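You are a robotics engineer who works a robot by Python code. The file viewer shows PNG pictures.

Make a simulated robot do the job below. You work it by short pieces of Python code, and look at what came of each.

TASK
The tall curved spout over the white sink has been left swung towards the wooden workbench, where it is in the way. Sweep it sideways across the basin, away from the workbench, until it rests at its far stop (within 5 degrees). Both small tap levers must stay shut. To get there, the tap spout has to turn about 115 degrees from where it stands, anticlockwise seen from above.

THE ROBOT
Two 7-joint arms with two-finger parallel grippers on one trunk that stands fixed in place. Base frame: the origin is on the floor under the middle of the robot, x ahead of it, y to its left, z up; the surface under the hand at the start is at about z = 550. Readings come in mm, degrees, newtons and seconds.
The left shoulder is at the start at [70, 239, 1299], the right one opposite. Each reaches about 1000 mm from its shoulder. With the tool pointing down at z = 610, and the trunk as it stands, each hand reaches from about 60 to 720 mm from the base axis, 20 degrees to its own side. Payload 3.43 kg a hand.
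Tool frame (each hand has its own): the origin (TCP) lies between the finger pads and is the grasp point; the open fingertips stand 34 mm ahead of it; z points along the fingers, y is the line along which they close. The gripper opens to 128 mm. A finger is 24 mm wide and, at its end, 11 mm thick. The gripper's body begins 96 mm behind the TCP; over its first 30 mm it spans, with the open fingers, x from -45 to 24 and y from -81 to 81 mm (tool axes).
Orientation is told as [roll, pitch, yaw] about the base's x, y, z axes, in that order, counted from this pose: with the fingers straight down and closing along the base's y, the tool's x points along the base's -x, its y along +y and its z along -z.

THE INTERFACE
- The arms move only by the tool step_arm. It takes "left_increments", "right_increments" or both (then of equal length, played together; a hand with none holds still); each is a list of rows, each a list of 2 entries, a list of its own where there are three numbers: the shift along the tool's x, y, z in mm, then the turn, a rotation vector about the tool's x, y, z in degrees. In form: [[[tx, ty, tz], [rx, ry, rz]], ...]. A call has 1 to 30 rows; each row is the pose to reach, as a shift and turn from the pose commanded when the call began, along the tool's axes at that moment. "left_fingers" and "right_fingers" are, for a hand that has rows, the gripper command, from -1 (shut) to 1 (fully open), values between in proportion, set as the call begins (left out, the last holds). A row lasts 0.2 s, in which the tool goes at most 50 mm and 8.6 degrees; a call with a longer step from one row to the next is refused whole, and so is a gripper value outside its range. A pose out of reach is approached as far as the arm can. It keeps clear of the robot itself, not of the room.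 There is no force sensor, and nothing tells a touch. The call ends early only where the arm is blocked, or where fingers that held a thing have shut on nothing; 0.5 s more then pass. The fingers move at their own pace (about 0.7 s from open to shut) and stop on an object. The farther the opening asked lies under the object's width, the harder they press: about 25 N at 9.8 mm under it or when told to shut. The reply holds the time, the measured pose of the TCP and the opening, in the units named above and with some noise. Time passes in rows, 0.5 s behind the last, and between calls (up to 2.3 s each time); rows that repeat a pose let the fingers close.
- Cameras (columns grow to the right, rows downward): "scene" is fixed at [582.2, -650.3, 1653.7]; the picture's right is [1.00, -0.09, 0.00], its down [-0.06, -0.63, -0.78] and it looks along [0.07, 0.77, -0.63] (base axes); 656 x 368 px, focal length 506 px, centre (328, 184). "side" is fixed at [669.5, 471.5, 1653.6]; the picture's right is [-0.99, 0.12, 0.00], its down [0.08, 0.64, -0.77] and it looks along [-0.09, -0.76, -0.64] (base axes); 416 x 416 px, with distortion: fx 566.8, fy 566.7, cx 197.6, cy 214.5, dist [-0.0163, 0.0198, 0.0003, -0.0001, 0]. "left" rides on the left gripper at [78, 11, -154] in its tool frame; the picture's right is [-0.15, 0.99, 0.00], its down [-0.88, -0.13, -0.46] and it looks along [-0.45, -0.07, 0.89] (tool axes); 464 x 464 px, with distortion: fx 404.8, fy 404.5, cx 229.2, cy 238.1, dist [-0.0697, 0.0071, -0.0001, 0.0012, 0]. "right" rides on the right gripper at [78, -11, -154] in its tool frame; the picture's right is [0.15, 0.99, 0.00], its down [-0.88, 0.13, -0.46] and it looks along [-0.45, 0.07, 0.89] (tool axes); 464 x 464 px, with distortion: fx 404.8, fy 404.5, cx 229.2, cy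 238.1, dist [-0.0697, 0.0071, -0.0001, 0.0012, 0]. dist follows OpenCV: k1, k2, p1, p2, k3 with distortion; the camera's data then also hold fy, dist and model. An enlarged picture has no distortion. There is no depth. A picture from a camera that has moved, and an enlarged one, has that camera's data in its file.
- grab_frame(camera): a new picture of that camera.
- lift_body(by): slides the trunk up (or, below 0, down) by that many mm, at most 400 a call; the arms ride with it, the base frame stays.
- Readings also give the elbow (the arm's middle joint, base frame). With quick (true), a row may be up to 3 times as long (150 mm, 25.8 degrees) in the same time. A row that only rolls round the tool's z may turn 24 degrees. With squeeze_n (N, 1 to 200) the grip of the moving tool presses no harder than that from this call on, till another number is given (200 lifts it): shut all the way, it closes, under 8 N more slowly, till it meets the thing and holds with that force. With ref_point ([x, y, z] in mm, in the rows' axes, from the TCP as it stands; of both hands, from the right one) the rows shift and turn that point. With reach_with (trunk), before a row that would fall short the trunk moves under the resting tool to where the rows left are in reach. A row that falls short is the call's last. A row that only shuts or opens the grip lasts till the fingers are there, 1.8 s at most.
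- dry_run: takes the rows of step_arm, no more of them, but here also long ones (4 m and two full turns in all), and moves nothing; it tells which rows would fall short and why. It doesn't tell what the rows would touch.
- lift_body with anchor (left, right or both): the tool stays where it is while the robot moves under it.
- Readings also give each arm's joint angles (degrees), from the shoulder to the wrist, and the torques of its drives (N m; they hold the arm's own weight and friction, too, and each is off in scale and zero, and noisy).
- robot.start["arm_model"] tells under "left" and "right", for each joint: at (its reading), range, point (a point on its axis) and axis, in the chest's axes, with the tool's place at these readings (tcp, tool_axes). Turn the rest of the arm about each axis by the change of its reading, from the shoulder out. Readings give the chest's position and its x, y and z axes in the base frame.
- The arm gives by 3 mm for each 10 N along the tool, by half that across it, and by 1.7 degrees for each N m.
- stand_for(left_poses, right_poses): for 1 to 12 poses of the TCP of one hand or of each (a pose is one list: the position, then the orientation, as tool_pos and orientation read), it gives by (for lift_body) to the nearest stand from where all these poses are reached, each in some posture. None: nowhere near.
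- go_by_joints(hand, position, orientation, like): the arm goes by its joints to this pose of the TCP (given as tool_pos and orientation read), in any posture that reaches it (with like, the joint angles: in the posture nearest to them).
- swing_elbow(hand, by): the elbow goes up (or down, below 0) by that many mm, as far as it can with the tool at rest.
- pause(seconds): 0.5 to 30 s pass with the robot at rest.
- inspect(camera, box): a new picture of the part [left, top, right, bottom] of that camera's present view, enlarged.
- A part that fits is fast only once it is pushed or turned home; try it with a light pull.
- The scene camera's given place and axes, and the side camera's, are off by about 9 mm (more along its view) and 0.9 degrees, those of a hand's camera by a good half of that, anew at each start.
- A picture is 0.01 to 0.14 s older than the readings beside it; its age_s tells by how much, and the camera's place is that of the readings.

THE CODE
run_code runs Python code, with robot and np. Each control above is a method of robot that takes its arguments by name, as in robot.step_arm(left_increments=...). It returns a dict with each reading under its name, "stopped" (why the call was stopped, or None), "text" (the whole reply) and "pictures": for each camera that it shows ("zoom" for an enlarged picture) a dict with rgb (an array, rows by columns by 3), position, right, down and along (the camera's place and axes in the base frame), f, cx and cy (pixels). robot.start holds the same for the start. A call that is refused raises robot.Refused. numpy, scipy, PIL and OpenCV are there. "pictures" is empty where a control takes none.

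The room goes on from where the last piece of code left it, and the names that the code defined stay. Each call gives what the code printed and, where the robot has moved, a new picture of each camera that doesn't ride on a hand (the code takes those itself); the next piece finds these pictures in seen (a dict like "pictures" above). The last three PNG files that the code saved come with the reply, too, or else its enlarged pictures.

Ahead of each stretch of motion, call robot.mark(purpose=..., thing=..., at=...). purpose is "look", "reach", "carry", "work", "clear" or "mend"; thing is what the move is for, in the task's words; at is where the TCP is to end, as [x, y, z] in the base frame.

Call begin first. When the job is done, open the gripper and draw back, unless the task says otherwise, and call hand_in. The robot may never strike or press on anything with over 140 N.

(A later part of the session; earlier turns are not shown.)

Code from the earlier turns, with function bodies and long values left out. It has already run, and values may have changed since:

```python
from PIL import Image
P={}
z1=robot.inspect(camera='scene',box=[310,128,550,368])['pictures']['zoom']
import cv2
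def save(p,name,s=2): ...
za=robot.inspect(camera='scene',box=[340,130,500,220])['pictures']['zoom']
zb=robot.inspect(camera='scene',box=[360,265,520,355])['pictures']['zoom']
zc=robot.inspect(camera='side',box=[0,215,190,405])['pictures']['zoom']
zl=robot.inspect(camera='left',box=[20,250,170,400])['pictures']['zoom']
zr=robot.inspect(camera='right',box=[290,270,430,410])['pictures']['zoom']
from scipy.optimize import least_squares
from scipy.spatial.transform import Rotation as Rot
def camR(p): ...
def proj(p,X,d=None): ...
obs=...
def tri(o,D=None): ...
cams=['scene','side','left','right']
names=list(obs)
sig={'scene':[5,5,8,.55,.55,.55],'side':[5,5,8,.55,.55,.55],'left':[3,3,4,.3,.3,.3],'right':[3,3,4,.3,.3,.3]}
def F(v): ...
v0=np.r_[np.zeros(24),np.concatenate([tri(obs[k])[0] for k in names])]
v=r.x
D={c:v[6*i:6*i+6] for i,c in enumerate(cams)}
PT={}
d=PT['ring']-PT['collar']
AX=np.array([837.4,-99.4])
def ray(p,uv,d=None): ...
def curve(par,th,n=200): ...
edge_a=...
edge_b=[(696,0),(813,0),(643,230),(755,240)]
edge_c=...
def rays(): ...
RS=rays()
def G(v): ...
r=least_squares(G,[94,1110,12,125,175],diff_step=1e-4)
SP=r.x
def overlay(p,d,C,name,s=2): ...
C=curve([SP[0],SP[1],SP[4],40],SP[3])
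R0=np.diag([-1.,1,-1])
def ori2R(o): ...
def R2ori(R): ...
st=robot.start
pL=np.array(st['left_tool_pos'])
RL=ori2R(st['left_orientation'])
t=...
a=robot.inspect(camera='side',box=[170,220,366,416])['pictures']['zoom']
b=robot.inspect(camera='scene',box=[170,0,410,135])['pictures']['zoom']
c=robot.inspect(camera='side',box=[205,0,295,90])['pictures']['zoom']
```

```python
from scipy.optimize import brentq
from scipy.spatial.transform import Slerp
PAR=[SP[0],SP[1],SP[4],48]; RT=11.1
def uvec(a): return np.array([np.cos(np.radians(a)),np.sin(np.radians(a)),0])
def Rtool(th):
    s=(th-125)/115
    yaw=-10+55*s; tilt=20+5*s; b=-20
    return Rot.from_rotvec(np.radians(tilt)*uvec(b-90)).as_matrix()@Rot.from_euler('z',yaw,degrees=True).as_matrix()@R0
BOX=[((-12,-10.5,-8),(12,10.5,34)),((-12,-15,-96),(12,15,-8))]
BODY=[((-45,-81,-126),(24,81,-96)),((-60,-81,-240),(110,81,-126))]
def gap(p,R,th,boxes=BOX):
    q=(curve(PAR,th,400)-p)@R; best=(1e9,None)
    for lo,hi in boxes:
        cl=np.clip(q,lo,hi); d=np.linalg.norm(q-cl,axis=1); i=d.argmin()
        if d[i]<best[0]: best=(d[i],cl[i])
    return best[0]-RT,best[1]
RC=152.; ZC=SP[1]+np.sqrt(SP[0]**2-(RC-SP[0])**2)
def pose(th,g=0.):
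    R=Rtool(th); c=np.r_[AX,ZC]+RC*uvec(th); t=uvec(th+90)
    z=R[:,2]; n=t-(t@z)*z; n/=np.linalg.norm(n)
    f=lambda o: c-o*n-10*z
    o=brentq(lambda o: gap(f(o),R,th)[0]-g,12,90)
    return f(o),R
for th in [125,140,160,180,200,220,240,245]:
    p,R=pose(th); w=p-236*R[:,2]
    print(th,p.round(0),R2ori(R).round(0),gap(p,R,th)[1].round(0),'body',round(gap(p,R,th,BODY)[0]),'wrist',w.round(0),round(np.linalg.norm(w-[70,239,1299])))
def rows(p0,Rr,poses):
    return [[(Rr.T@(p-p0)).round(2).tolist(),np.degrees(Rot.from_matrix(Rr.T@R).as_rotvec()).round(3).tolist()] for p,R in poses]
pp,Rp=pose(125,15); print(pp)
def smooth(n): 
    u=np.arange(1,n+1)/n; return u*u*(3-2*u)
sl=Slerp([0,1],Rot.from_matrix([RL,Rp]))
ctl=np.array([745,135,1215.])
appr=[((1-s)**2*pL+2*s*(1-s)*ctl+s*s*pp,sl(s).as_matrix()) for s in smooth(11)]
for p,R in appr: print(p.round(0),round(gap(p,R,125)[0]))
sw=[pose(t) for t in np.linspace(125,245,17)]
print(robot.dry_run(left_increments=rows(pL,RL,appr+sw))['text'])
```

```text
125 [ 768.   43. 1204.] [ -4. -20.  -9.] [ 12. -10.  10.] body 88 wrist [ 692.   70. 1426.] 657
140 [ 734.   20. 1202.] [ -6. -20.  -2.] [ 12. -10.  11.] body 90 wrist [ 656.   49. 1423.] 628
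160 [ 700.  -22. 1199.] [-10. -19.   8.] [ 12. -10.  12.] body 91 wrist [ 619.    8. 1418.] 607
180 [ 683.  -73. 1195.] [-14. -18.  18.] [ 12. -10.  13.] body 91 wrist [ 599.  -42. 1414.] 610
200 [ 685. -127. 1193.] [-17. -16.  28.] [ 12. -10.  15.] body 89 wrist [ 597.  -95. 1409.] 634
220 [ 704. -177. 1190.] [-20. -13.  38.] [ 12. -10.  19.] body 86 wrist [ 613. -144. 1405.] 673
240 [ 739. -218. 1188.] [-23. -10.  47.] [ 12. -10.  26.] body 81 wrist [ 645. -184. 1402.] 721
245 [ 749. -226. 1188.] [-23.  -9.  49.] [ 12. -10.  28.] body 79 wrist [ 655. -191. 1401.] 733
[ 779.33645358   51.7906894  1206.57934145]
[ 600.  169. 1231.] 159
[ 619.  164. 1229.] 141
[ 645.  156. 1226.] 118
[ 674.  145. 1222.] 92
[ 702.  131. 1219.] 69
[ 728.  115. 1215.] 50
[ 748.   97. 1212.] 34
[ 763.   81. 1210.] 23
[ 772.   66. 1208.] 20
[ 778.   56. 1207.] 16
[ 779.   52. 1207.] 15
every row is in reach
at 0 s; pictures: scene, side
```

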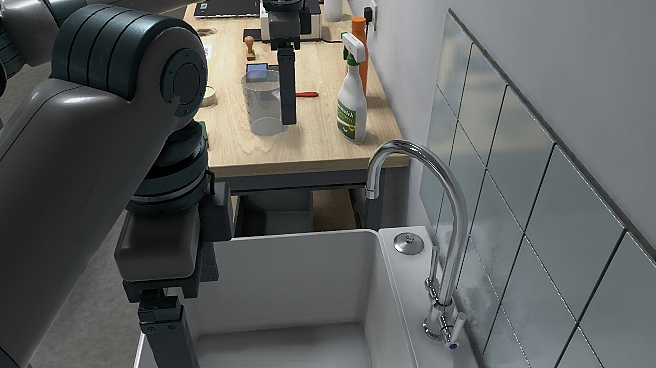

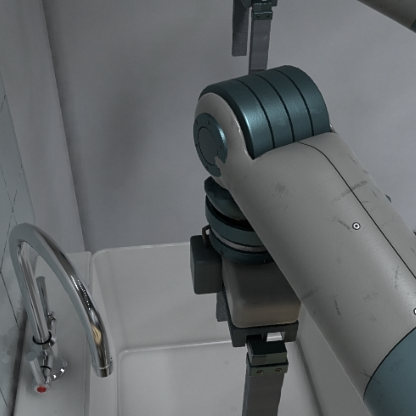

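```python
def Rtool(th):
    s=(th-125)/115
    yaw=-10+55*s; tilt=20+4*s; b=-20+20*s
    return Rot.from_rotvec(np.radians(tilt)*uvec(b-90)).as_matrix()@Rot.from_euler('z',yaw,degrees=True).as_matrix()@R0
RC=148.; ZC=SP[1]+np.sqrt(SP[0]**2-(RC-SP[0])**2)
def pose(th,g=0.):
    R=Rtool(th); c=np.r_[AX,ZC]+RC*uvec(th); t=uvec(th+90)
    z=R[:,2]; n=t-(t@z)*z; n/=np.linalg.norm(n)
    s=(th-125)/115
    f=lambda o: c-o*n-(10-8*s*s)*z
    o=brentq(lambda o: gap(f(o),R,th)[0]-g,12,90)
    return f(o),R
for th in [125,140,160,180,200,220,240,245]:
    p,R=pose(th); w=p-236*R[:,2]; cp=p+R@gap(p,R,th)[1]
    print(th,p.round(0),R2ori(R).round(0),gap(p,R,th)[1].round(0),'r',round(np.hypot(*(cp[:2]-AX))),'body',round(gap(p,R,th,BODY)[0]),'wrist',w.round(0),round(np.linalg.norm(w-[70,239,1299])))
pp,Rp=pose(125,15)
sl=Slerp([0,1],Rot.from_matrix([RL,Rp]))
ctl=np.array([755,135,1215.])
appr=[((1-s)**2*pL+2*s*(1-s)*ctl+s*s*pp,sl(s).as_matrix()) for s in smooth(10)]
print([round(gap(p,R,125)[0]) for p,R in appr])
sw=[pose(t) for t in np.linspace(125,245,17)]
print(robot.dry_run(left_increments=rows(pL,RL,appr+sw))['text'])
```

```text
125 [ 770.   39. 1207.] [ -4. -20.  -9.] [ 12. -10.  10.] r 150 body 90 wrist [ 694.   67. 1429.] 660
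140 [ 737.   18. 1205.] [ -5. -20.  -2.] [ 12. -10.  11.] r 152 body 91 wrist [ 658.   42. 1426.] 633
160 [ 704.  -24. 1202.] [ -8. -20.   8.] [ 12. -10.  11.] r 154 body 91 wrist [ 621.   -3. 1422.] 614
180 [ 687.  -74. 1198.] [-10. -19.  18.] [ 12. -10.  11.] r 155 body 90 wrist [ 600.  -58. 1417.] 619
200 [ 689. -127. 1195.] [-13. -19.  28.] [ 12. -10.  10.] r 156 body 88 wrist [ 599. -116. 1412.] 647
220 [ 710. -177. 1191.] [-15. -18.  38.] [ 12. -10.  10.] r 158 body 85 wrist [ 616. -171. 1407.] 692
240 [ 743. -214. 1186.] [-17. -17.  48.] [-12. -15.  -8.] r 142 body 80 wrist [ 647. -214. 1401.] 741
245 [ 754. -222. 1184.] [-18. -16.  50.] [-12. -15.  -8.] r 142 body 78 wrist [ 657. -223. 1400.] 754
[157, 136, 108, 80, 58, 39, 27, 22, 17, 15]
every row is in reach
at 0 s; pictures: scene, side
```

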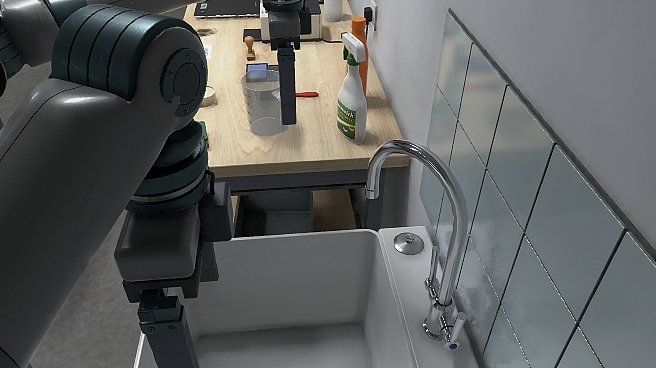

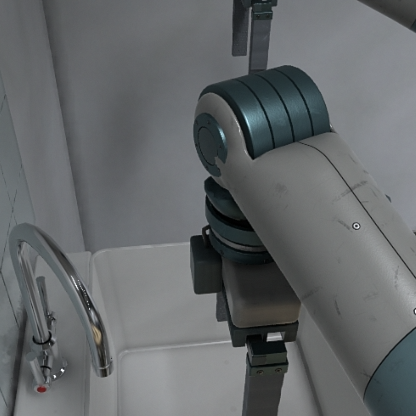

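```python
def Rtool(th):
    s=(th-125)/115
    yaw=-10+55*s; tilt=20+4*s; b=-20+13*s
    return Rot.from_rotvec(np.radians(tilt)*uvec(b-90)).as_matrix()@Rot.from_euler('z',yaw,degrees=True).as_matrix()@R0
cmd=(pL.copy(),RL.copy())
def go(poses,**kw):
    global cmd
    r=robot.step_arm(left_increments=rows(cmd[0],cmd[1],poses),**kw)
    cmd=poses[-1]
    print(r['text']); print('stopped',r['stopped'],'aim',cmd[0].round(1),R2ori(cmd[1]).round(1))
    return r
robot.mark(purpose='reach',thing='tap spout',at=pp.round(0).tolist())
r1=go(appr,left_fingers=-1)
h=robot.grab_frame(camera='left')['pictures']['left']
C=curve(PAR,125)
overlay(h,D['left'],C,'h.png')
z=robot.inspect(camera='scene',box=[310,60,550,220])['pictures']['zoom']
pm=np.array(r1['left_tool_pos']); Rm=ori2R(r1['left_orientation'])
tips=np.array([[x,y,zz] for x in(-12,12) for y in (-10.5,10.5) for zz in np.linspace(-8,34,12)])
overlay(z,D['scene'],np.r_[C,pm+tips@Rm.T],'z.png')
```

```text
time: 3.4
left_tool_pos: [780.3, 48.4, 1210.0]
left_orientation: [-3.6, -19.5, -9.0]
left_opening: 0.0
left_joint angles: [98.2, 16.5, -82.4, 70.9, -97.3, 85.4, -135.2]
left_joint torques: [34.64, -0.09, 9.0, 0.34, -0.13, -0.14, 0.06]
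left_elbow: [484.9, 332.8, 1362.7]
right_tool_pos: [490.3, -350.0, 1279.8]
right_orientation: [0.1, 0.1, -0.1]
right_opening: 127.9
right_joint angles: [102.9, 59.2, -70.0, 113.2, -70.2, 115.2, -120.4]
right_joint torques: [19.95, -3.47, 9.58, -1.67, -0.11, 0.1, -0.04]
right_elbow: [307.5, -592.2, 1367.0]
left joints allow a turn about the tool's z of: [30.0, -310.0]
trunk travel left (down, up): [-780.0, 160.0]
chest position: [4.8, -1.2, 1300.3]
chest axes: [[1.0, 0.0, -0.0044], [0.0, 1.0, 0.0012], [0.0044, -0.0012, 1.0]]
stopped None aim [ 781.6   48.5 1209.6] [ -3.6 -19.7  -9.4]
at 3 s; pictures: scene, side, h.png, z.png
```

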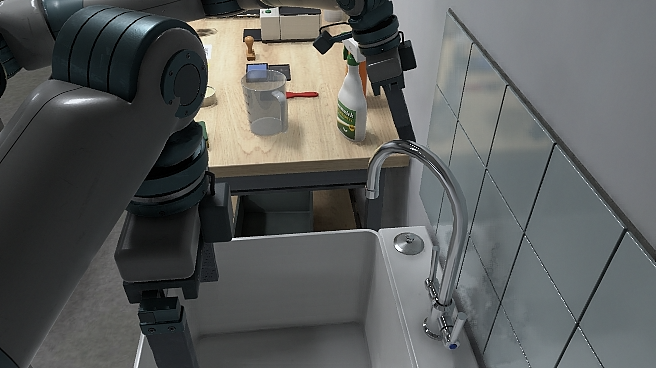

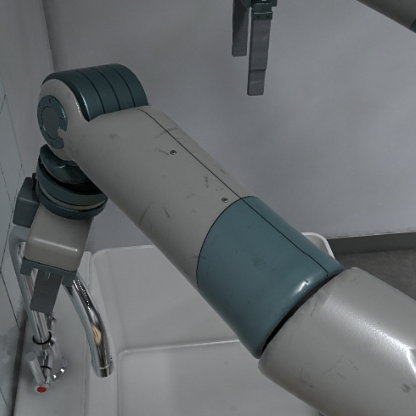

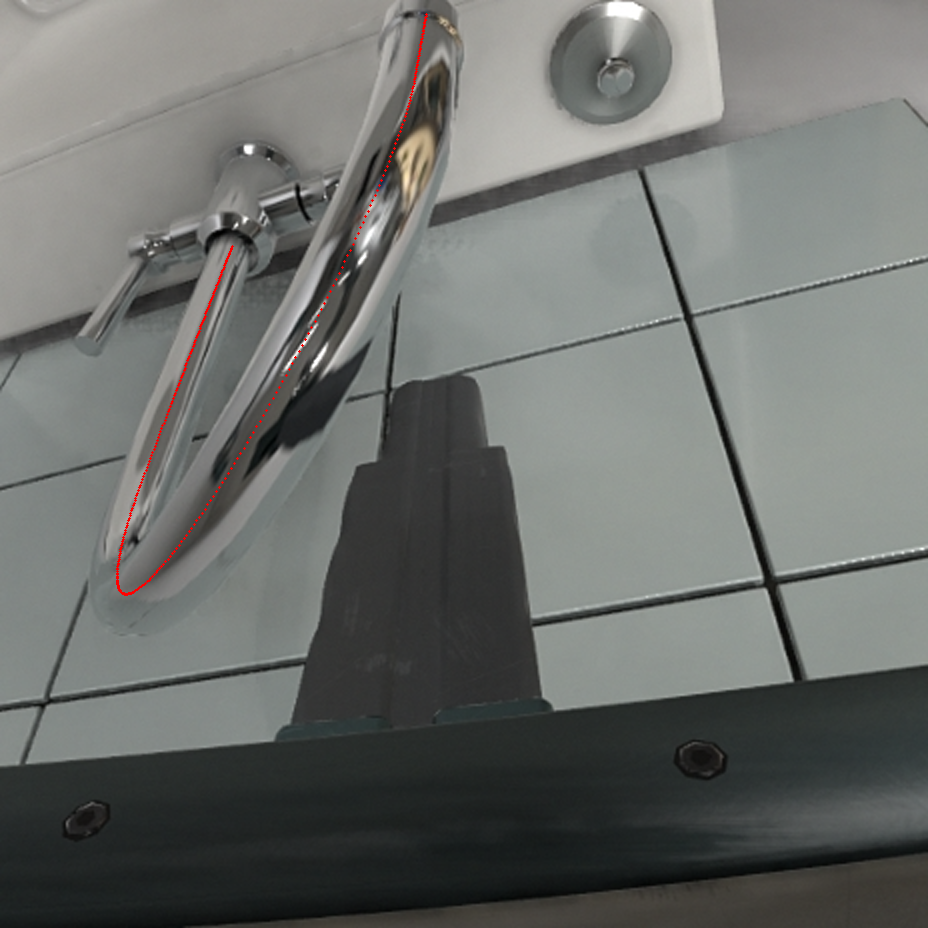

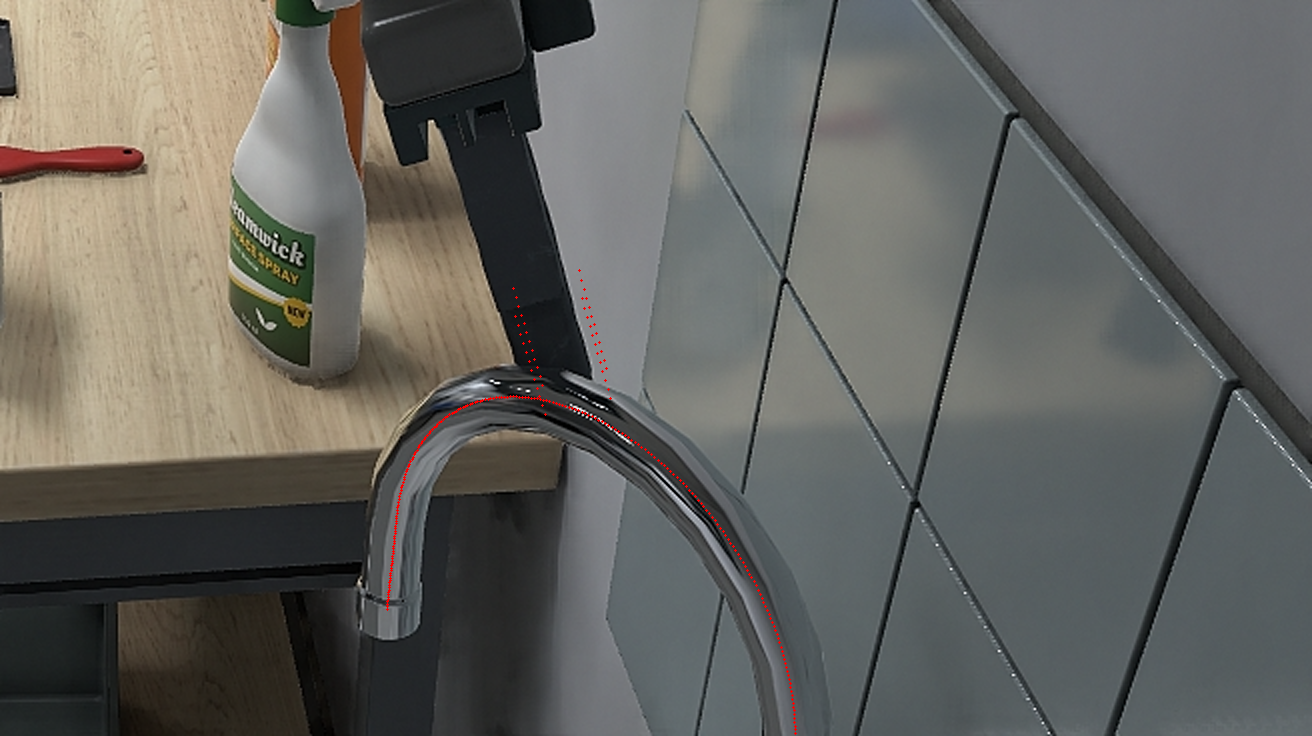

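```python
inc=np.array([3,4.5,5.5]+[6.5]*12+[6,5,4,2.7,1.3])
ths=125+np.cumsum(inc); print(ths[-1])
sw=[pose(125,11),pose(125,5.5),pose(125,0)]+[pose(t) for t in ths]
cl=[]
for p,R in sw+[pose(244)]:
    c=p+R@np.array([90,11,-172]); cl.append(np.linalg.norm(c-np.clip(c,[460,-431,1246],[545,-269,1570]))-30)
print('camera to right hand',np.round(cl))
assert min(cl)>25
t=robot.dry_run(left_increments=rows(cmd[0],cmd[1],sw+[pose(244)]))['text']; print(t)
assert 'every row' in t
robot.mark(purpose='work',thing='tap spout',at=sw[-1][0].round(0).tolist())
r2=go(sw)
def check(r,th):
    global h,z
    h=robot.grab_frame(camera='left')['pictures']['left']
    C=curve(PAR,th)
    overlay(h,D['left'],C,'h.png')
    z=robot.inspect(camera='scene',box=[310,188,630,368])['pictures']['zoom']
    pm=np.array(r['left_tool_pos']); Rm=ori2R(r['left_orientation'])
    overlay(z,D['scene'],np.r_[C,pm+tips@Rm.T],'z.png')
check(r2,ths[-1])
```

```text
235.0
camera to right hand [343. 338. 334. 326. 314. 299. 280. 260. 240. 219. 197. 175. 152. 129.
 107.  84.  63.  44.  30.  23.  22.  24.  25.  42.]
Traceback (most recent call last):
  File "code11", line 9, in <module>
    assert min(cl)>25
           ^^^^^^^^^^
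AssertionError
at 3 s; pictures: none, as the robot has not moved
```

```python
def mk(dy,dt,db):
    def f(th):
        s=(th-125)/115
        yaw=-10+dy*s; tilt=20+dt*s*s; b=-20+db*s
        return Rot.from_rotvec(np.radians(tilt)*uvec(b-90)).as_matrix()@Rot.from_euler('z',yaw,degrees=True).as_matrix()@R0
    return f
for par in [(55,4,13),(70,0,0),(85,0,0),(100,0,0),(100,2,5),(85,0,-8)]:
    Rtool=mk(*par); cl=[]; cz=[]
    for th in np.arange(125,246,10):
        p,R=pose(th)
        c=p+R@np.array([90,11,-172]); cl.append(np.linalg.norm(c-np.clip(c,[460,-431,1246],[545,-269,1570]))-30)
        cz.append(int(gap(p,R,th)[1][2]))
    w=p-236*R[:,2]
    print(par,round(min(cl)),cz,round(np.linalg.norm(w-[70,239,1299])),round(gap(p,R,th,BODY)[0]),gap(p,R,th)[1].round(0))
```

```text
(55, 4, 13) 26 [10, 10, 10, 11, 11, 10, 10, 10, 10, 10, 11, -8, -8] 746 77 [-12. -15.  -8.]
(70, 0, 0) 35 [10, 10, 10, 10, 10, 10, 10, 10, 10, 11, 11, 12, 14] 754 72 [ 12. -10.  14.]
(85, 0, 0) 42 [10, 10, 10, 10, 10, 9, 9, 9, 9, 9, 9, 9, 10] 753 71 [ 12. -10.  11.]
(100, 0, 0) 45 [10, 10, 10, 10, 9, 9, 9, 8, 8, 7, 7, 7, 7] 752 71 [ 12. -10.   7.]
(100, 2, 5) 40 [10, 10, 10, 10, 9, 9, 8, 8, 7, 7, 6, 6, 6] 746 73 [ 12. -10.   6.]
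(85, 0, -8) 46 [10, 10, 10, 10, 10, 10, 9, 9, 9, 9, 10, 11, 12] 750 69 [ 12. -10.  12.]
at 3 s; pictures: none, as the robot has not moved
```

```python
Rtool=mk(82,0.5,-2)
sw=[pose(125,11),pose(125,5.5),pose(125,0)]+[pose(t) for t in ths]
t=robot.dry_run(left_increments=rows(cmd[0],cmd[1],sw+[pose(245)]))['text']; print(t)
assert 'every row' in t
robot.mark(purpose='work',thing='tap spout',at=sw[-1][0].round(0).tolist())
r2=go(sw)
def check(r,th):
    global h,z
    h=robot.grab_frame(camera='left')['pictures']['left']
    C=curve(PAR,th)
    overlay(h,D['left'],C,'h.png')
    z=robot.inspect(camera='scene',box=[310,188,630,368])['pictures']['zoom']
    pm=np.array(r['left_tool_pos']); Rm=ori2R(r['left_orientation'])
    overlay(z,D['scene'],np.r_[C,pm+tips@Rm.T],'z.png')
check(r2,ths[-1])
```

```text
every row is in reach
time: 8.4
left_tool_pos: [730.2, -202.4, 1186.0]
left_orientation: [-20.4, 0.0, 68.5]
left_opening: 0.0
left_joint angles: [96.5, -12.2, -80.8, 52.5, -103.8, 84.9, -47.0]
left_joint torques: [32.49, 0.49, 7.45, 1.0, -0.28, -0.63, 0.07]
left_elbow: [479.4, 115.6, 1351.1]
right_tool_pos: [490.3, -350.2, 1279.8]
right_orientation: [0.1, 0.1, 0.0]
right_opening: 127.9
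right_joint angles: [103.0, 59.0, -70.0, 113.2, -70.2, 115.2, -120.2]
right_joint torques: [19.56, -3.12, 9.7, -2.15, -0.05, 0.05, -0.04]
right_elbow: [307.6, -593.0, 1364.8]
left joints allow a turn about the tool's z of: [120.0, -230.0]
trunk travel left (down, up): [-780.0, 160.0]
chest position: [5.5, -2.1, 1299.5]
chest axes: [[1.0, 0.0, -0.0042], [0.0, 1.0, 0.0024], [0.0042, -0.0024, 1.0]]
stopped None aim [ 731.5 -205.2 1185.8] [-20.5   0.1  68.4]
at 8 s; pictures: scene, side, h.png, z.png
```

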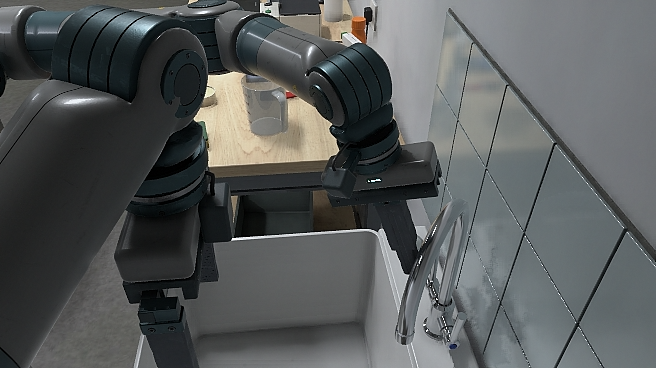

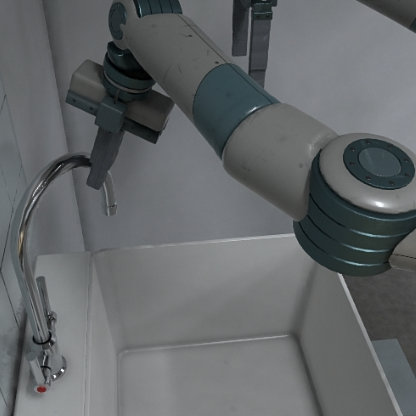

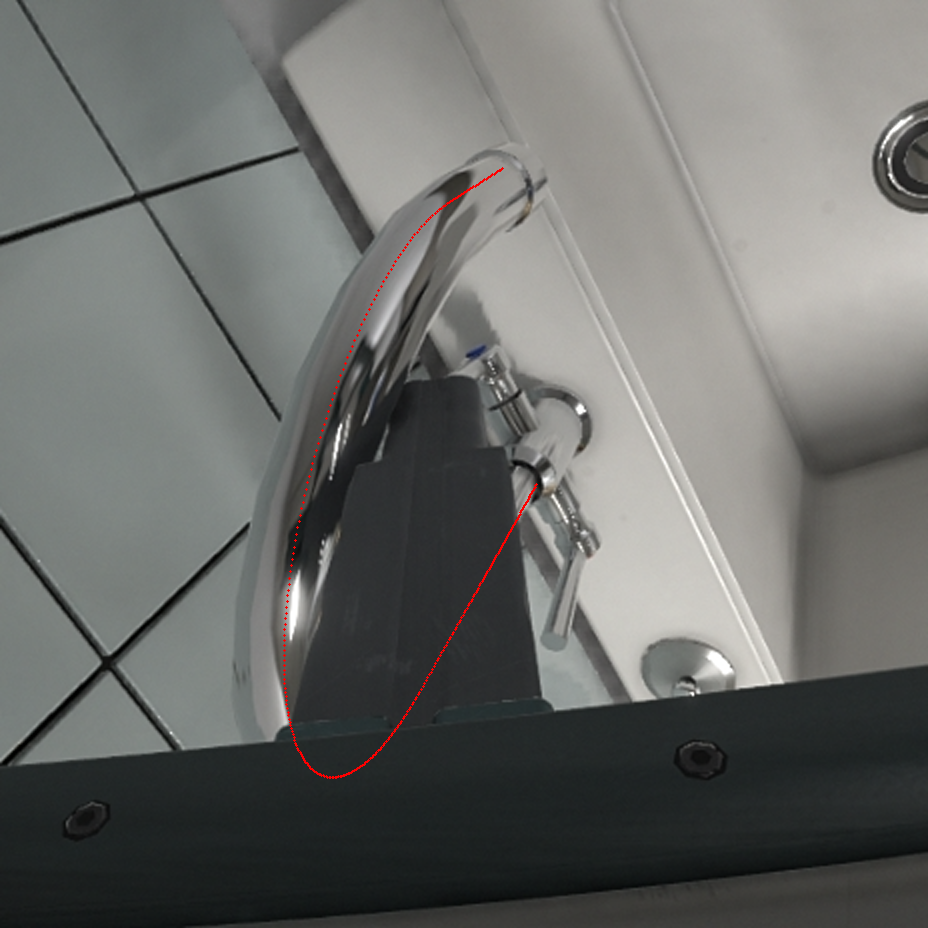

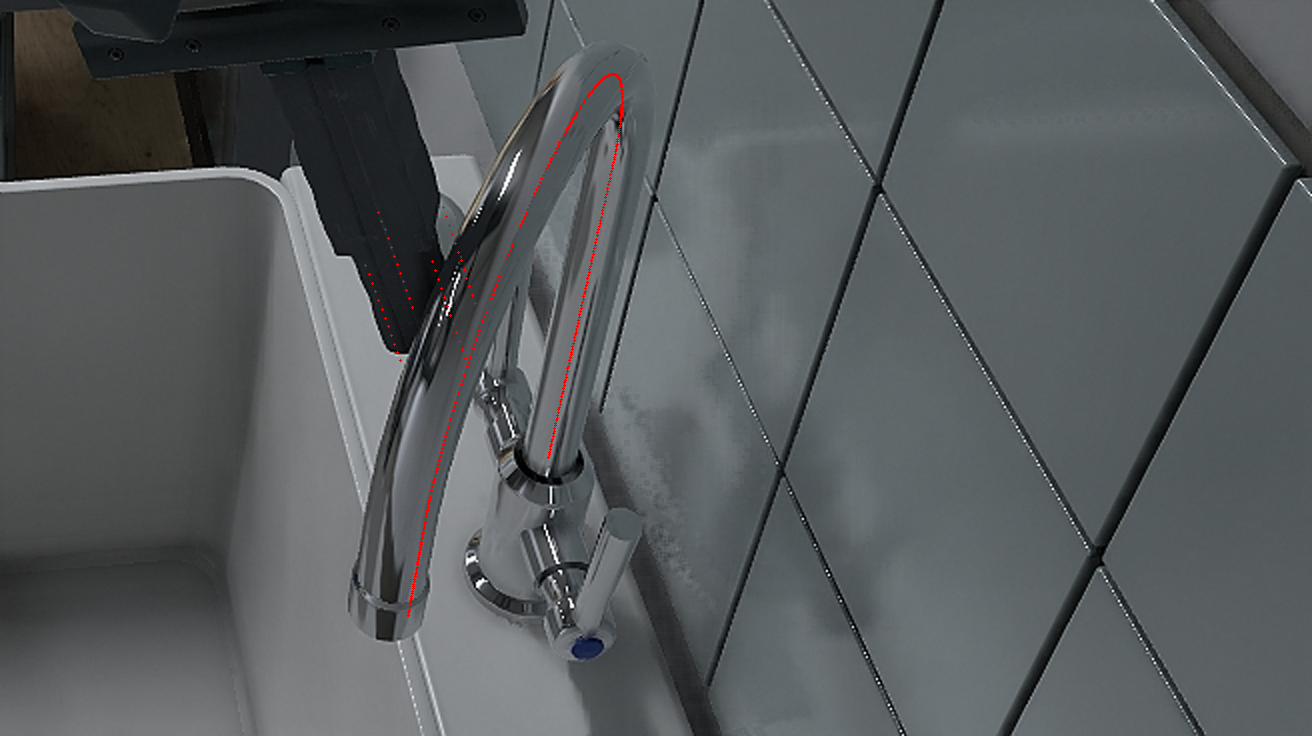

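```python
def bearing(p,uv,c,zz=1084.1):
    o,w=ray(p,np.array(uv)/2,D[c]); X=o+w*(zz-o[2])/w[2]; d=X[:2]-AX
    return X.round(1),round(np.hypot(*d),1),round(np.degrees(np.arctan2(d[1],d[0]))%360,1)
print(bearing(z,(390,584),'scene'))
zs=robot.inspect(camera='side',box=[60,140,150,230])['pictures']['zoom']; save(zs,'zs.png')
zn=robot.inspect(camera='scene',box=[360,300,470,362])['pictures']['zoom']; save(zn,'zn.png')
```

```text
(array([ 722.6, -250.4, 1084.1]), np.float64(189.7), np.float64(232.8))
at 8 s; pictures: zs.png, zn.png
```

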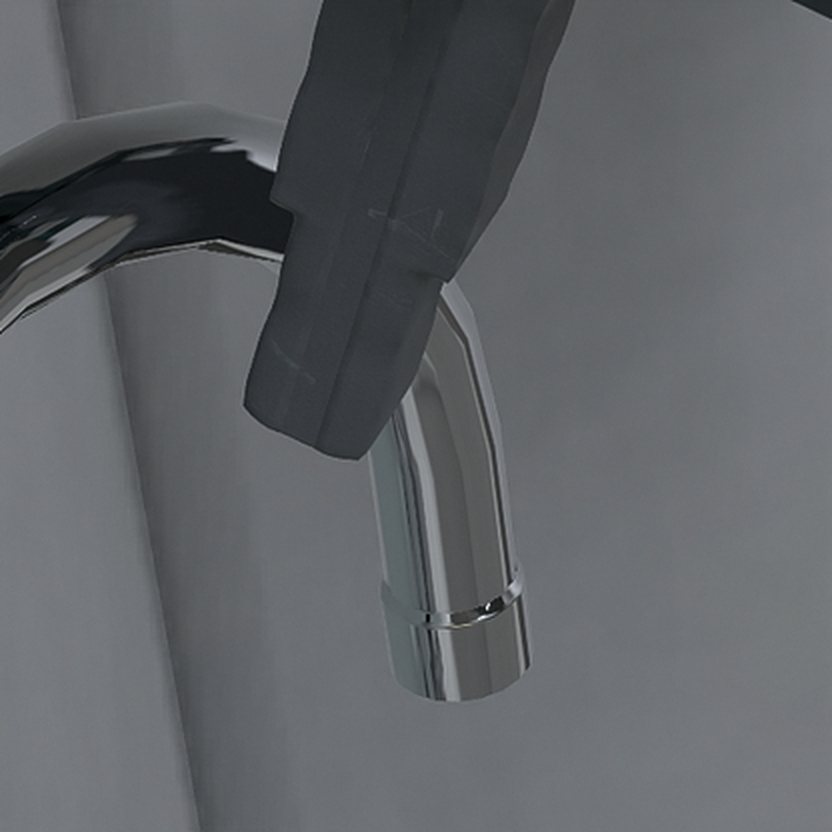

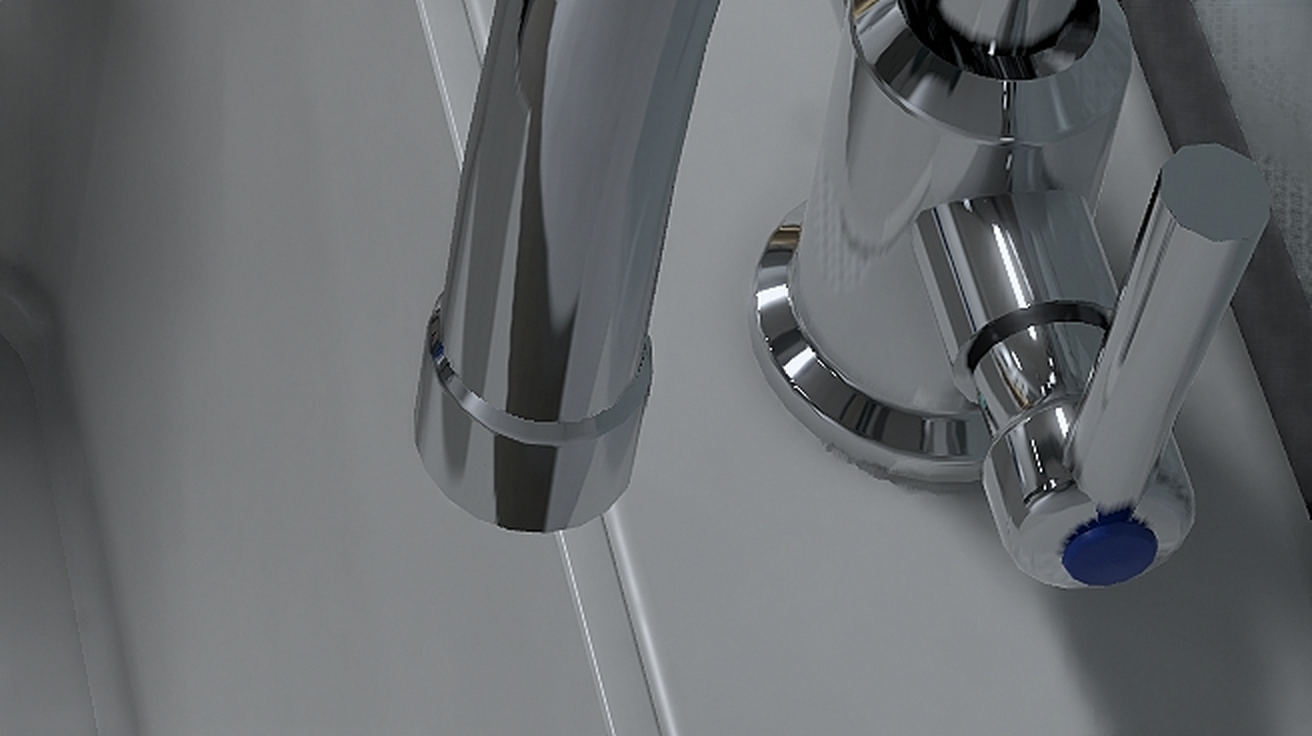

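```python
print(bearing(zn,(540,345),'scene'),bearing(zs,(453,582),'side'))
sw2=[pose(t) for t in [236.5,238.5,240.3,241.8,243,243.8]]
robot.mark(purpose='work',thing='tap spout',at=sw2[-1][0].round(0).tolist())
r3=go(sw2)
zs=robot.inspect(camera='side',box=[60,140,150,230])['pictures']['zoom']; save(zs,'zs.png')
zn=robot.inspect(camera='scene',box=[360,300,470,362])['pictures']['zoom']; save(zn,'zn.png')
```

```text
(array([ 723.6, -247.7, 1084.1]), np.float64(187.0), np.float64(232.5)) (array([ 721.6, -247.3, 1084.1]), np.float64(187.8), np.float64(231.9))
time: 10.0
left_tool_pos: [747.5, -218.5, 1185.3]
left_orientation: [-20.3, 2.1, 74.0]
left_opening: 0.0
left_joint angles: [96.8, -17.1, -80.4, 41.4, -103.7, 83.4, -46.9]
left_joint torques: [33.18, 0.47, 6.7, 0.45, -0.42, -2.19, 0.01]
left_elbow: [465.0, 82.1, 1353.9]
right_tool_pos: [490.9, -348.7, 1280.9]
right_orientation: [0.1, 0.1, 0.0]
right_opening: 127.9
right_joint angles: [103.0, 59.0, -70.0, 113.1, -70.2, 115.2, -120.2]
right_joint torques: [19.3, -2.94, 9.16, -2.02, -0.17, 0.12, 0.01]
right_elbow: [307.6, -593.0, 1364.8]
left joints allow a turn about the tool's z of: [120.0, -220.0]
trunk travel left (down, up): [-780.0, 160.0]
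chest position: [5.6, -3.7, 1297.6]
chest axes: [[1.0, 0.0002, -0.0035], [-0.0002, 1.0, 0.0018], [0.0035, -0.0018, 1.0]]
stopped None aim [ 749.  -220.6 1184.3] [-20.4   2.4  74.3]
at 10 s; pictures: scene, side, zs.png, zn.png
```

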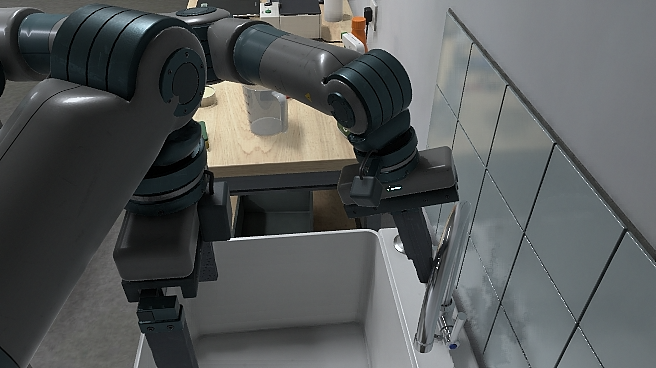

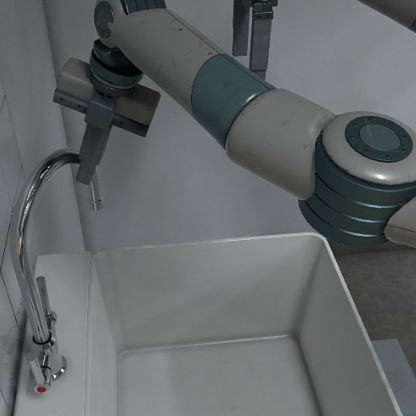

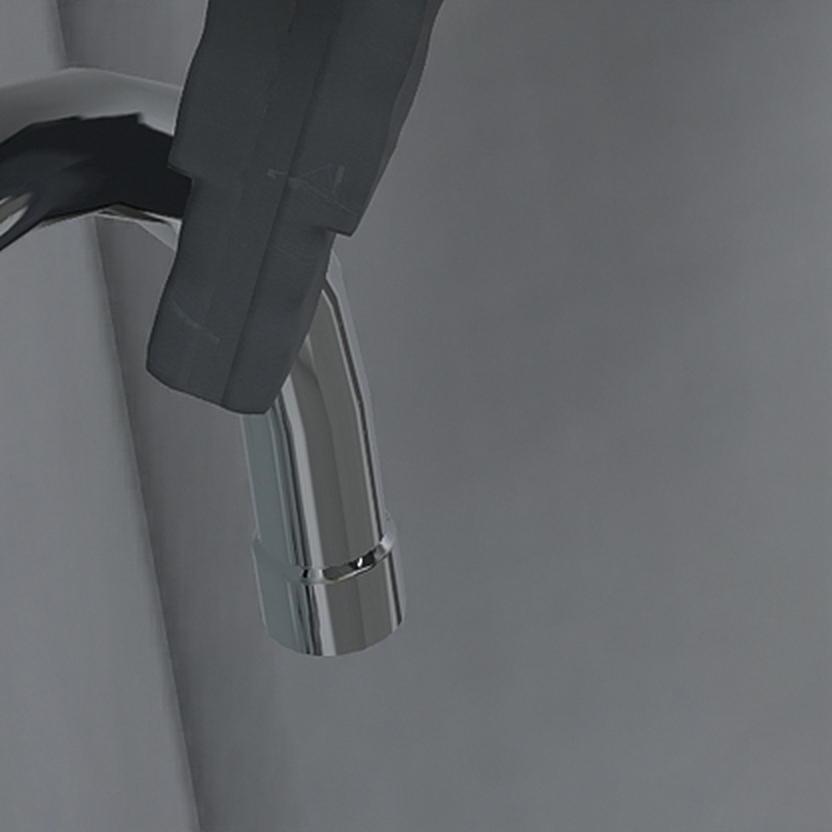

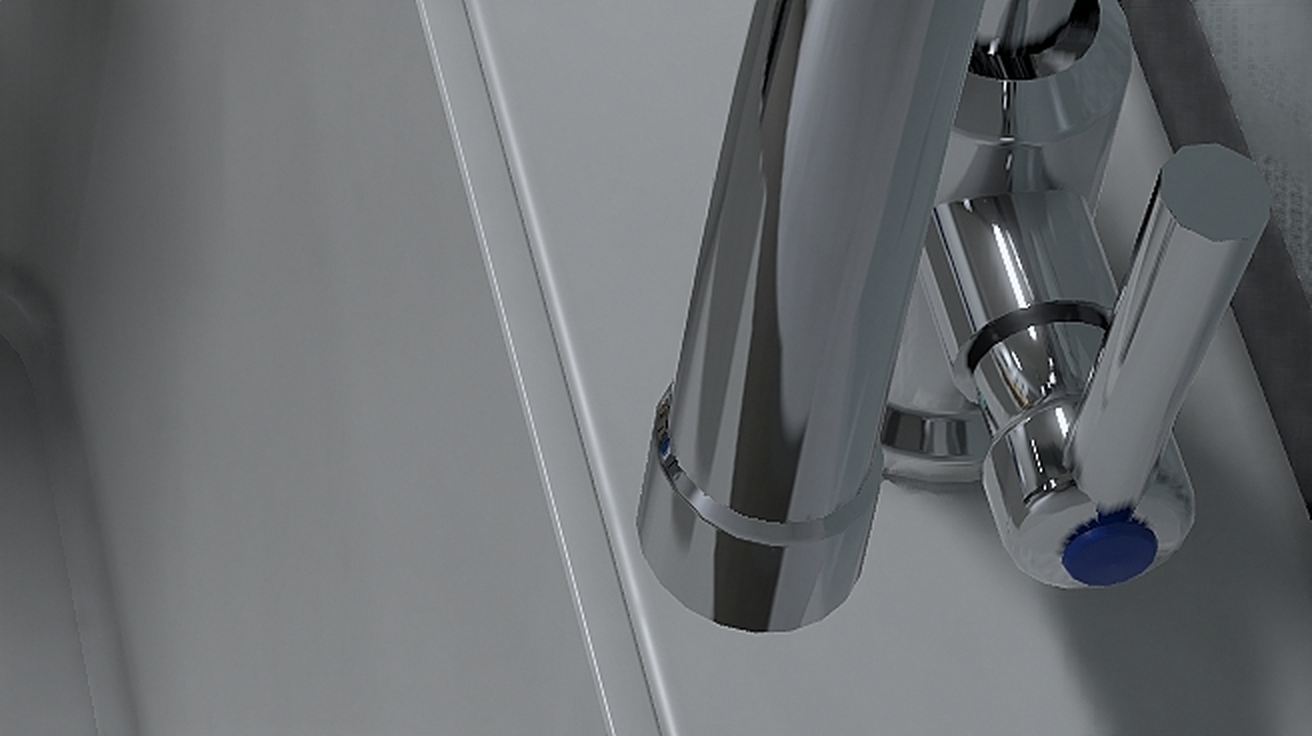

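```python
print(bearing(zn,(769,442),'scene'),bearing(zs,(324,538),'side'))
for r in (r2,r3):
    pm=np.array(r['left_tool_pos']); Rm=ori2R(r['left_orientation'])
    a0=np.degrees(np.arctan2(*(pm[:2]-AX)[::-1]))%360
    print('hand bearing',round(a0,1),'model contact at',round(brentq(lambda t:gap(pm,Rm,t)[0],a0+3,a0+25),1))
```

```text
(array([ 746. , -262.6, 1084.1]), np.float64(187.1), np.float64(240.7)) (array([ 744. , -262.2, 1084.1]), np.float64(187.7), np.float64(240.2))
hand bearing 223.9 model contact at 233.9
hand bearing 233.0 model contact at 242.9
at 10 s; pictures: none, as the robot has not moved
```

```python
for i in range(3):
    g=robot.grab_frame(camera='left'); print(g.get('left_joint torques'),g.get('left_tool_pos'))
am=robot.start['arm_model']['left']
def fk(q):
    R=np.eye(3); t=np.zeros(3); A=[];Pp=[]
    for qi,q0,pt,ax in zip(q,am['at'],am['point'],am['axis']):
        pt=np.array(pt); ax=np.array(ax)
        A.append(R@ax); Pp.append(R@pt+t)
        Ri=Rot.from_rotvec(np.radians(qi-q0)*ax).as_matrix()
        t=t+R@(pt-Ri@pt); R=R@Ri
    return R@np.array(am['tcp'])+t,np.array(A),np.array(Pp)
for r,th in((r2,232),(r3,240)):
    p,A,Pp=fk(r['left_joint angles'])
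    J=np.cross(A,(p-Pp)/1000)
    print((p+[5,-1,1299]).round(0),'torque per 10 N push',(J@uvec(th+90)*10).round(2),r['left_joint torques'])
```

```text
None None
None None
None None
[ 725. -201. 1192.] torque per 10 N push [ 0.84 -0.48  0.53 -0.86 -0.95 -2.   -0.  ] [32.49, 0.49, 7.45, 1.0, -0.28, -0.63, 0.07]
[ 743. -215. 1191.] torque per 10 N push [ 0.94  0.63  0.17 -1.01 -1.03 -1.95 -0.  ] [33.18, 0.47, 6.7, 0.45, -0.42, -2.19, 0.01]
at 10 s; pictures: none, as the robot has not moved
```

```python
p0,Rs=cmd
pe=np.array([650,-70,1275.]); Re=Rtool(205)
c1=p0+np.array([-50,50,20.])
sl=Slerp([0,1],Rot.from_matrix([Rs,Re]))
ss=[0.06,0.2,0.36,0.5,0.63,0.76,0.88,0.96,1.0]
ret=[((1-s)**2*p0+2*s*(1-s)*c1+s*s*pe,sl(s).as_matrix()) for s in ss]
OPEN=[((-12,-80,-96),(12,80,34))]
cl=[]
for p,R in ret:
    c=p+R@np.array([90,11,-172]); cl.append(np.linalg.norm(c-np.clip(c,[460,-431,1246],[545,-269,1570]))-30)
    print(p.round(0),round(gap(p,R,240.5)[0]),round(gap(p,R,240.5,OPEN)[0]),round(cl[-1]))
assert min(cl)>25 and gap(*ret[4],240.5,OPEN)[0]>15
robot.mark(purpose='clear',thing='tap spout',at=pe.tolist())
r4=go(ret[:4])
assert r4['stopped'] is None
r5=go(ret[4:],left_fingers=1)
zn=robot.inspect(camera='scene',box=[360,300,470,362])['pictures']['zoom']; save(zn,'zn.png')
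zf=robot.inspect(camera='side',box=[0,215,190,405])['pictures']['zoom']; save(zf,'zf.png')
zs=robot.inspect(camera='side',box=[60,140,150,230])['pictures']['zoom']; save(zs,'zs.png')
```

```text
[ 743. -214. 1187.] -1 -11 76
[ 729. -199. 1194.] 17 -11 57
[ 713. -178. 1205.] 39 -11 44
[ 699. -158. 1217.] 60 -5 46
[ 686. -138. 1230.] 80 19 58
[ 674. -115. 1244.] 101 45 80
[ 662.  -93. 1259.] 124 71 104
[ 654.  -78. 1269.] 140 89 122
[ 650.  -70. 1275.] 149 98 131
time: 11.4
left_tool_pos: [698.2, -157.0, 1217.1]
left_orientation: [-20.7, -2.5, 61.3]
left_opening: 0.0
left_joint angles: [98.6, -3.3, -80.0, 69.1, -101.6, 88.6, -47.1]
left_joint torques: [32.75, 1.15, 9.01, 0.01, -0.16, -0.1, 0.03]
left_elbow: [488.2, 183.5, 1370.0]
right_tool_pos: [491.0, -350.5, 1279.9]
right_orientation: [0.1, 0.1, 0.0]
right_opening: 127.9
right_joint angles: [102.9, 59.1, -70.0, 113.1, -70.2, 115.2, -120.3]
right_joint torques: [18.96, -2.93, 9.3, -2.27, -0.09, 0.13, -0.07]
right_elbow: [308.7, -587.7, 1366.1]
left joints allow a turn about the tool's z of: [120.0, -230.0]
trunk travel left (down, up): [-780.0, 160.0]
chest position: [6.5, -3.2, 1298.4]
chest axes: [[1.0, -0.0001, -0.0042], [0.0001, 1.0, 0.002], [0.0042, -0.002, 1.0]]
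stopped None aim [ 699.3 -158.  1217. ] [-20.2  -2.6  61.3]
time: 12.9
left_tool_pos: [648.3, -69.3, 1275.5]
left_orientation: [-19.1, -7.6, 48.3]
left_opening: 127.5
left_joint angles: [103.0, 9.3, -76.8, 87.6, -95.4, 94.7, -54.7]
left_joint torques: [31.29, 0.38, 9.56, -1.74, -0.2, -0.05, 0.0]
left_elbow: [484.9, 277.1, 1401.6]
right_tool_pos: [491.1, -350.2, 1280.0]
right_orientation: [0.1, 0.1, 0.0]
right_opening: 127.9
right_joint angles: [102.9, 59.2, -70.0, 113.1, -70.3, 115.2, -120.4]
right_joint torques: [19.55, -3.25, 9.68, -1.56, -0.11, 0.15, 0.02]
right_elbow: [310.4, -592.4, 1365.0]
left joints allow a turn about the tool's z of: [110.0, -230.0]
trunk travel left (down, up): [-780.0, 160.0]
chest position: [5.6, -1.4, 1298.3]
chest axes: [[1.0, 0.0, -0.0041], [0.0, 1.0, 0.0015], [0.0041, -0.0015, 1.0]]
stopped None aim [ 650.  -70. 1275.] [-18.9  -7.3  48.3]
at 13 s; pictures: scene, side, zn.png, zf.png, zs.png
```

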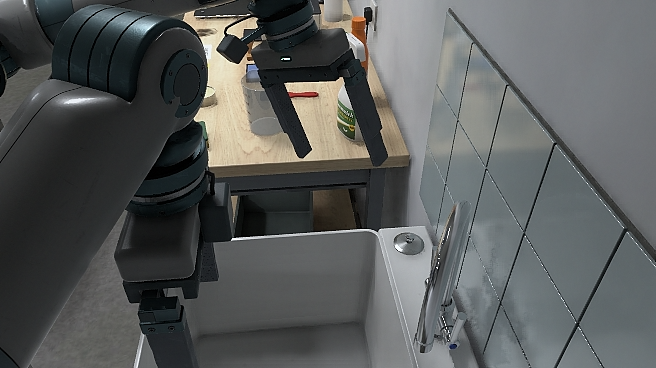

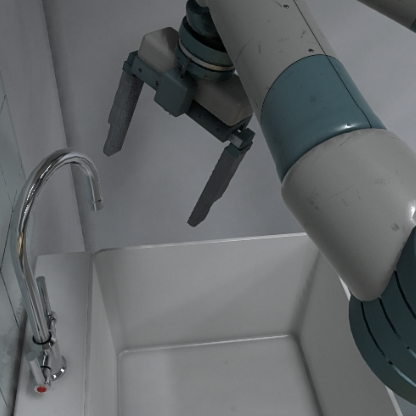

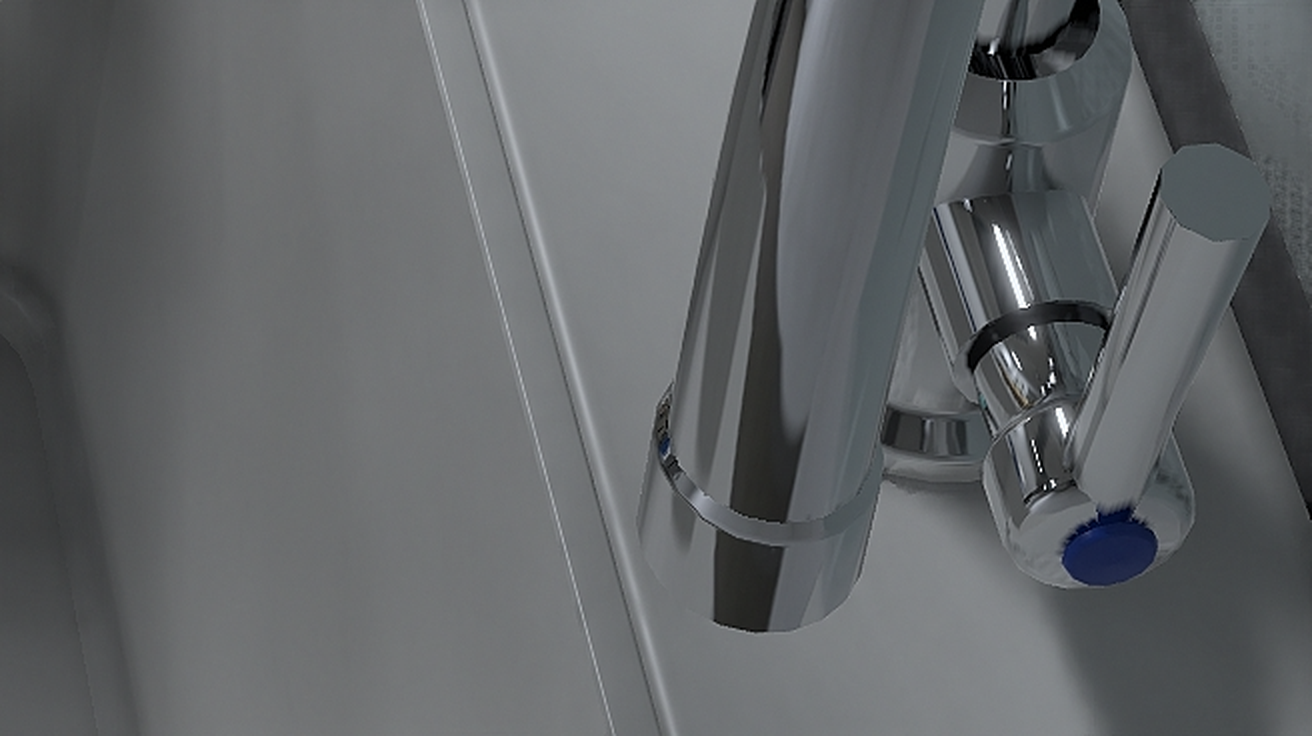

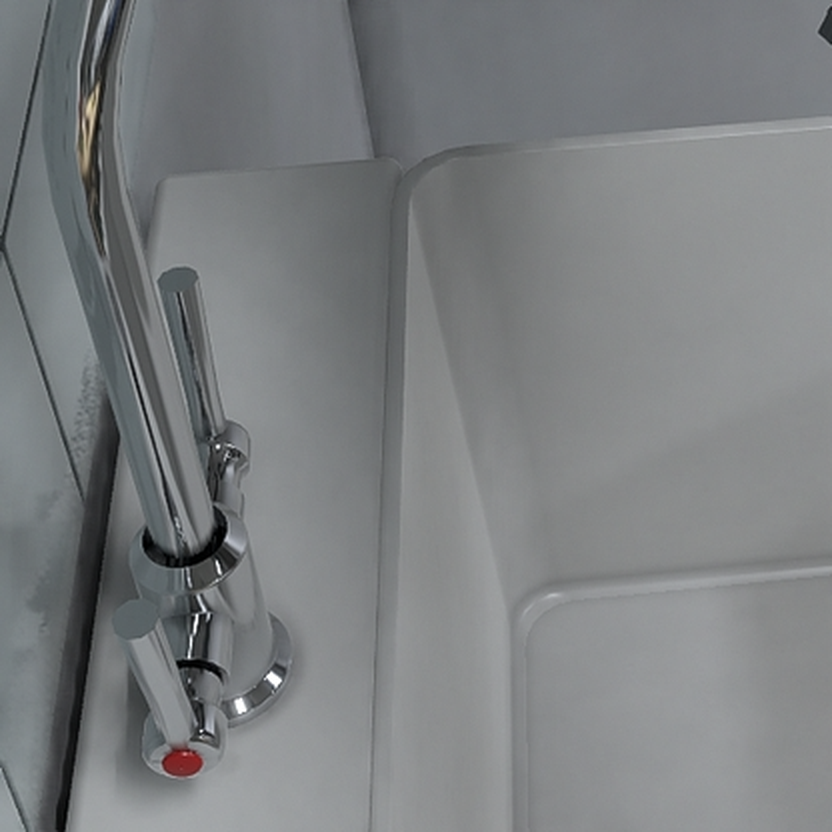

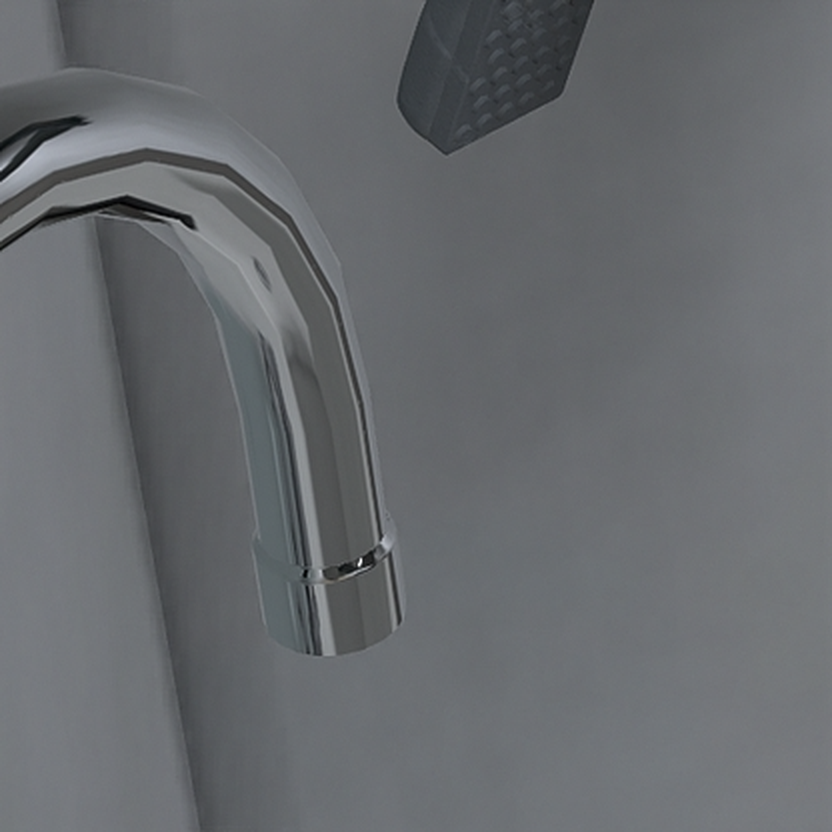

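Request:
hand_in()

```text
Handed in.
```

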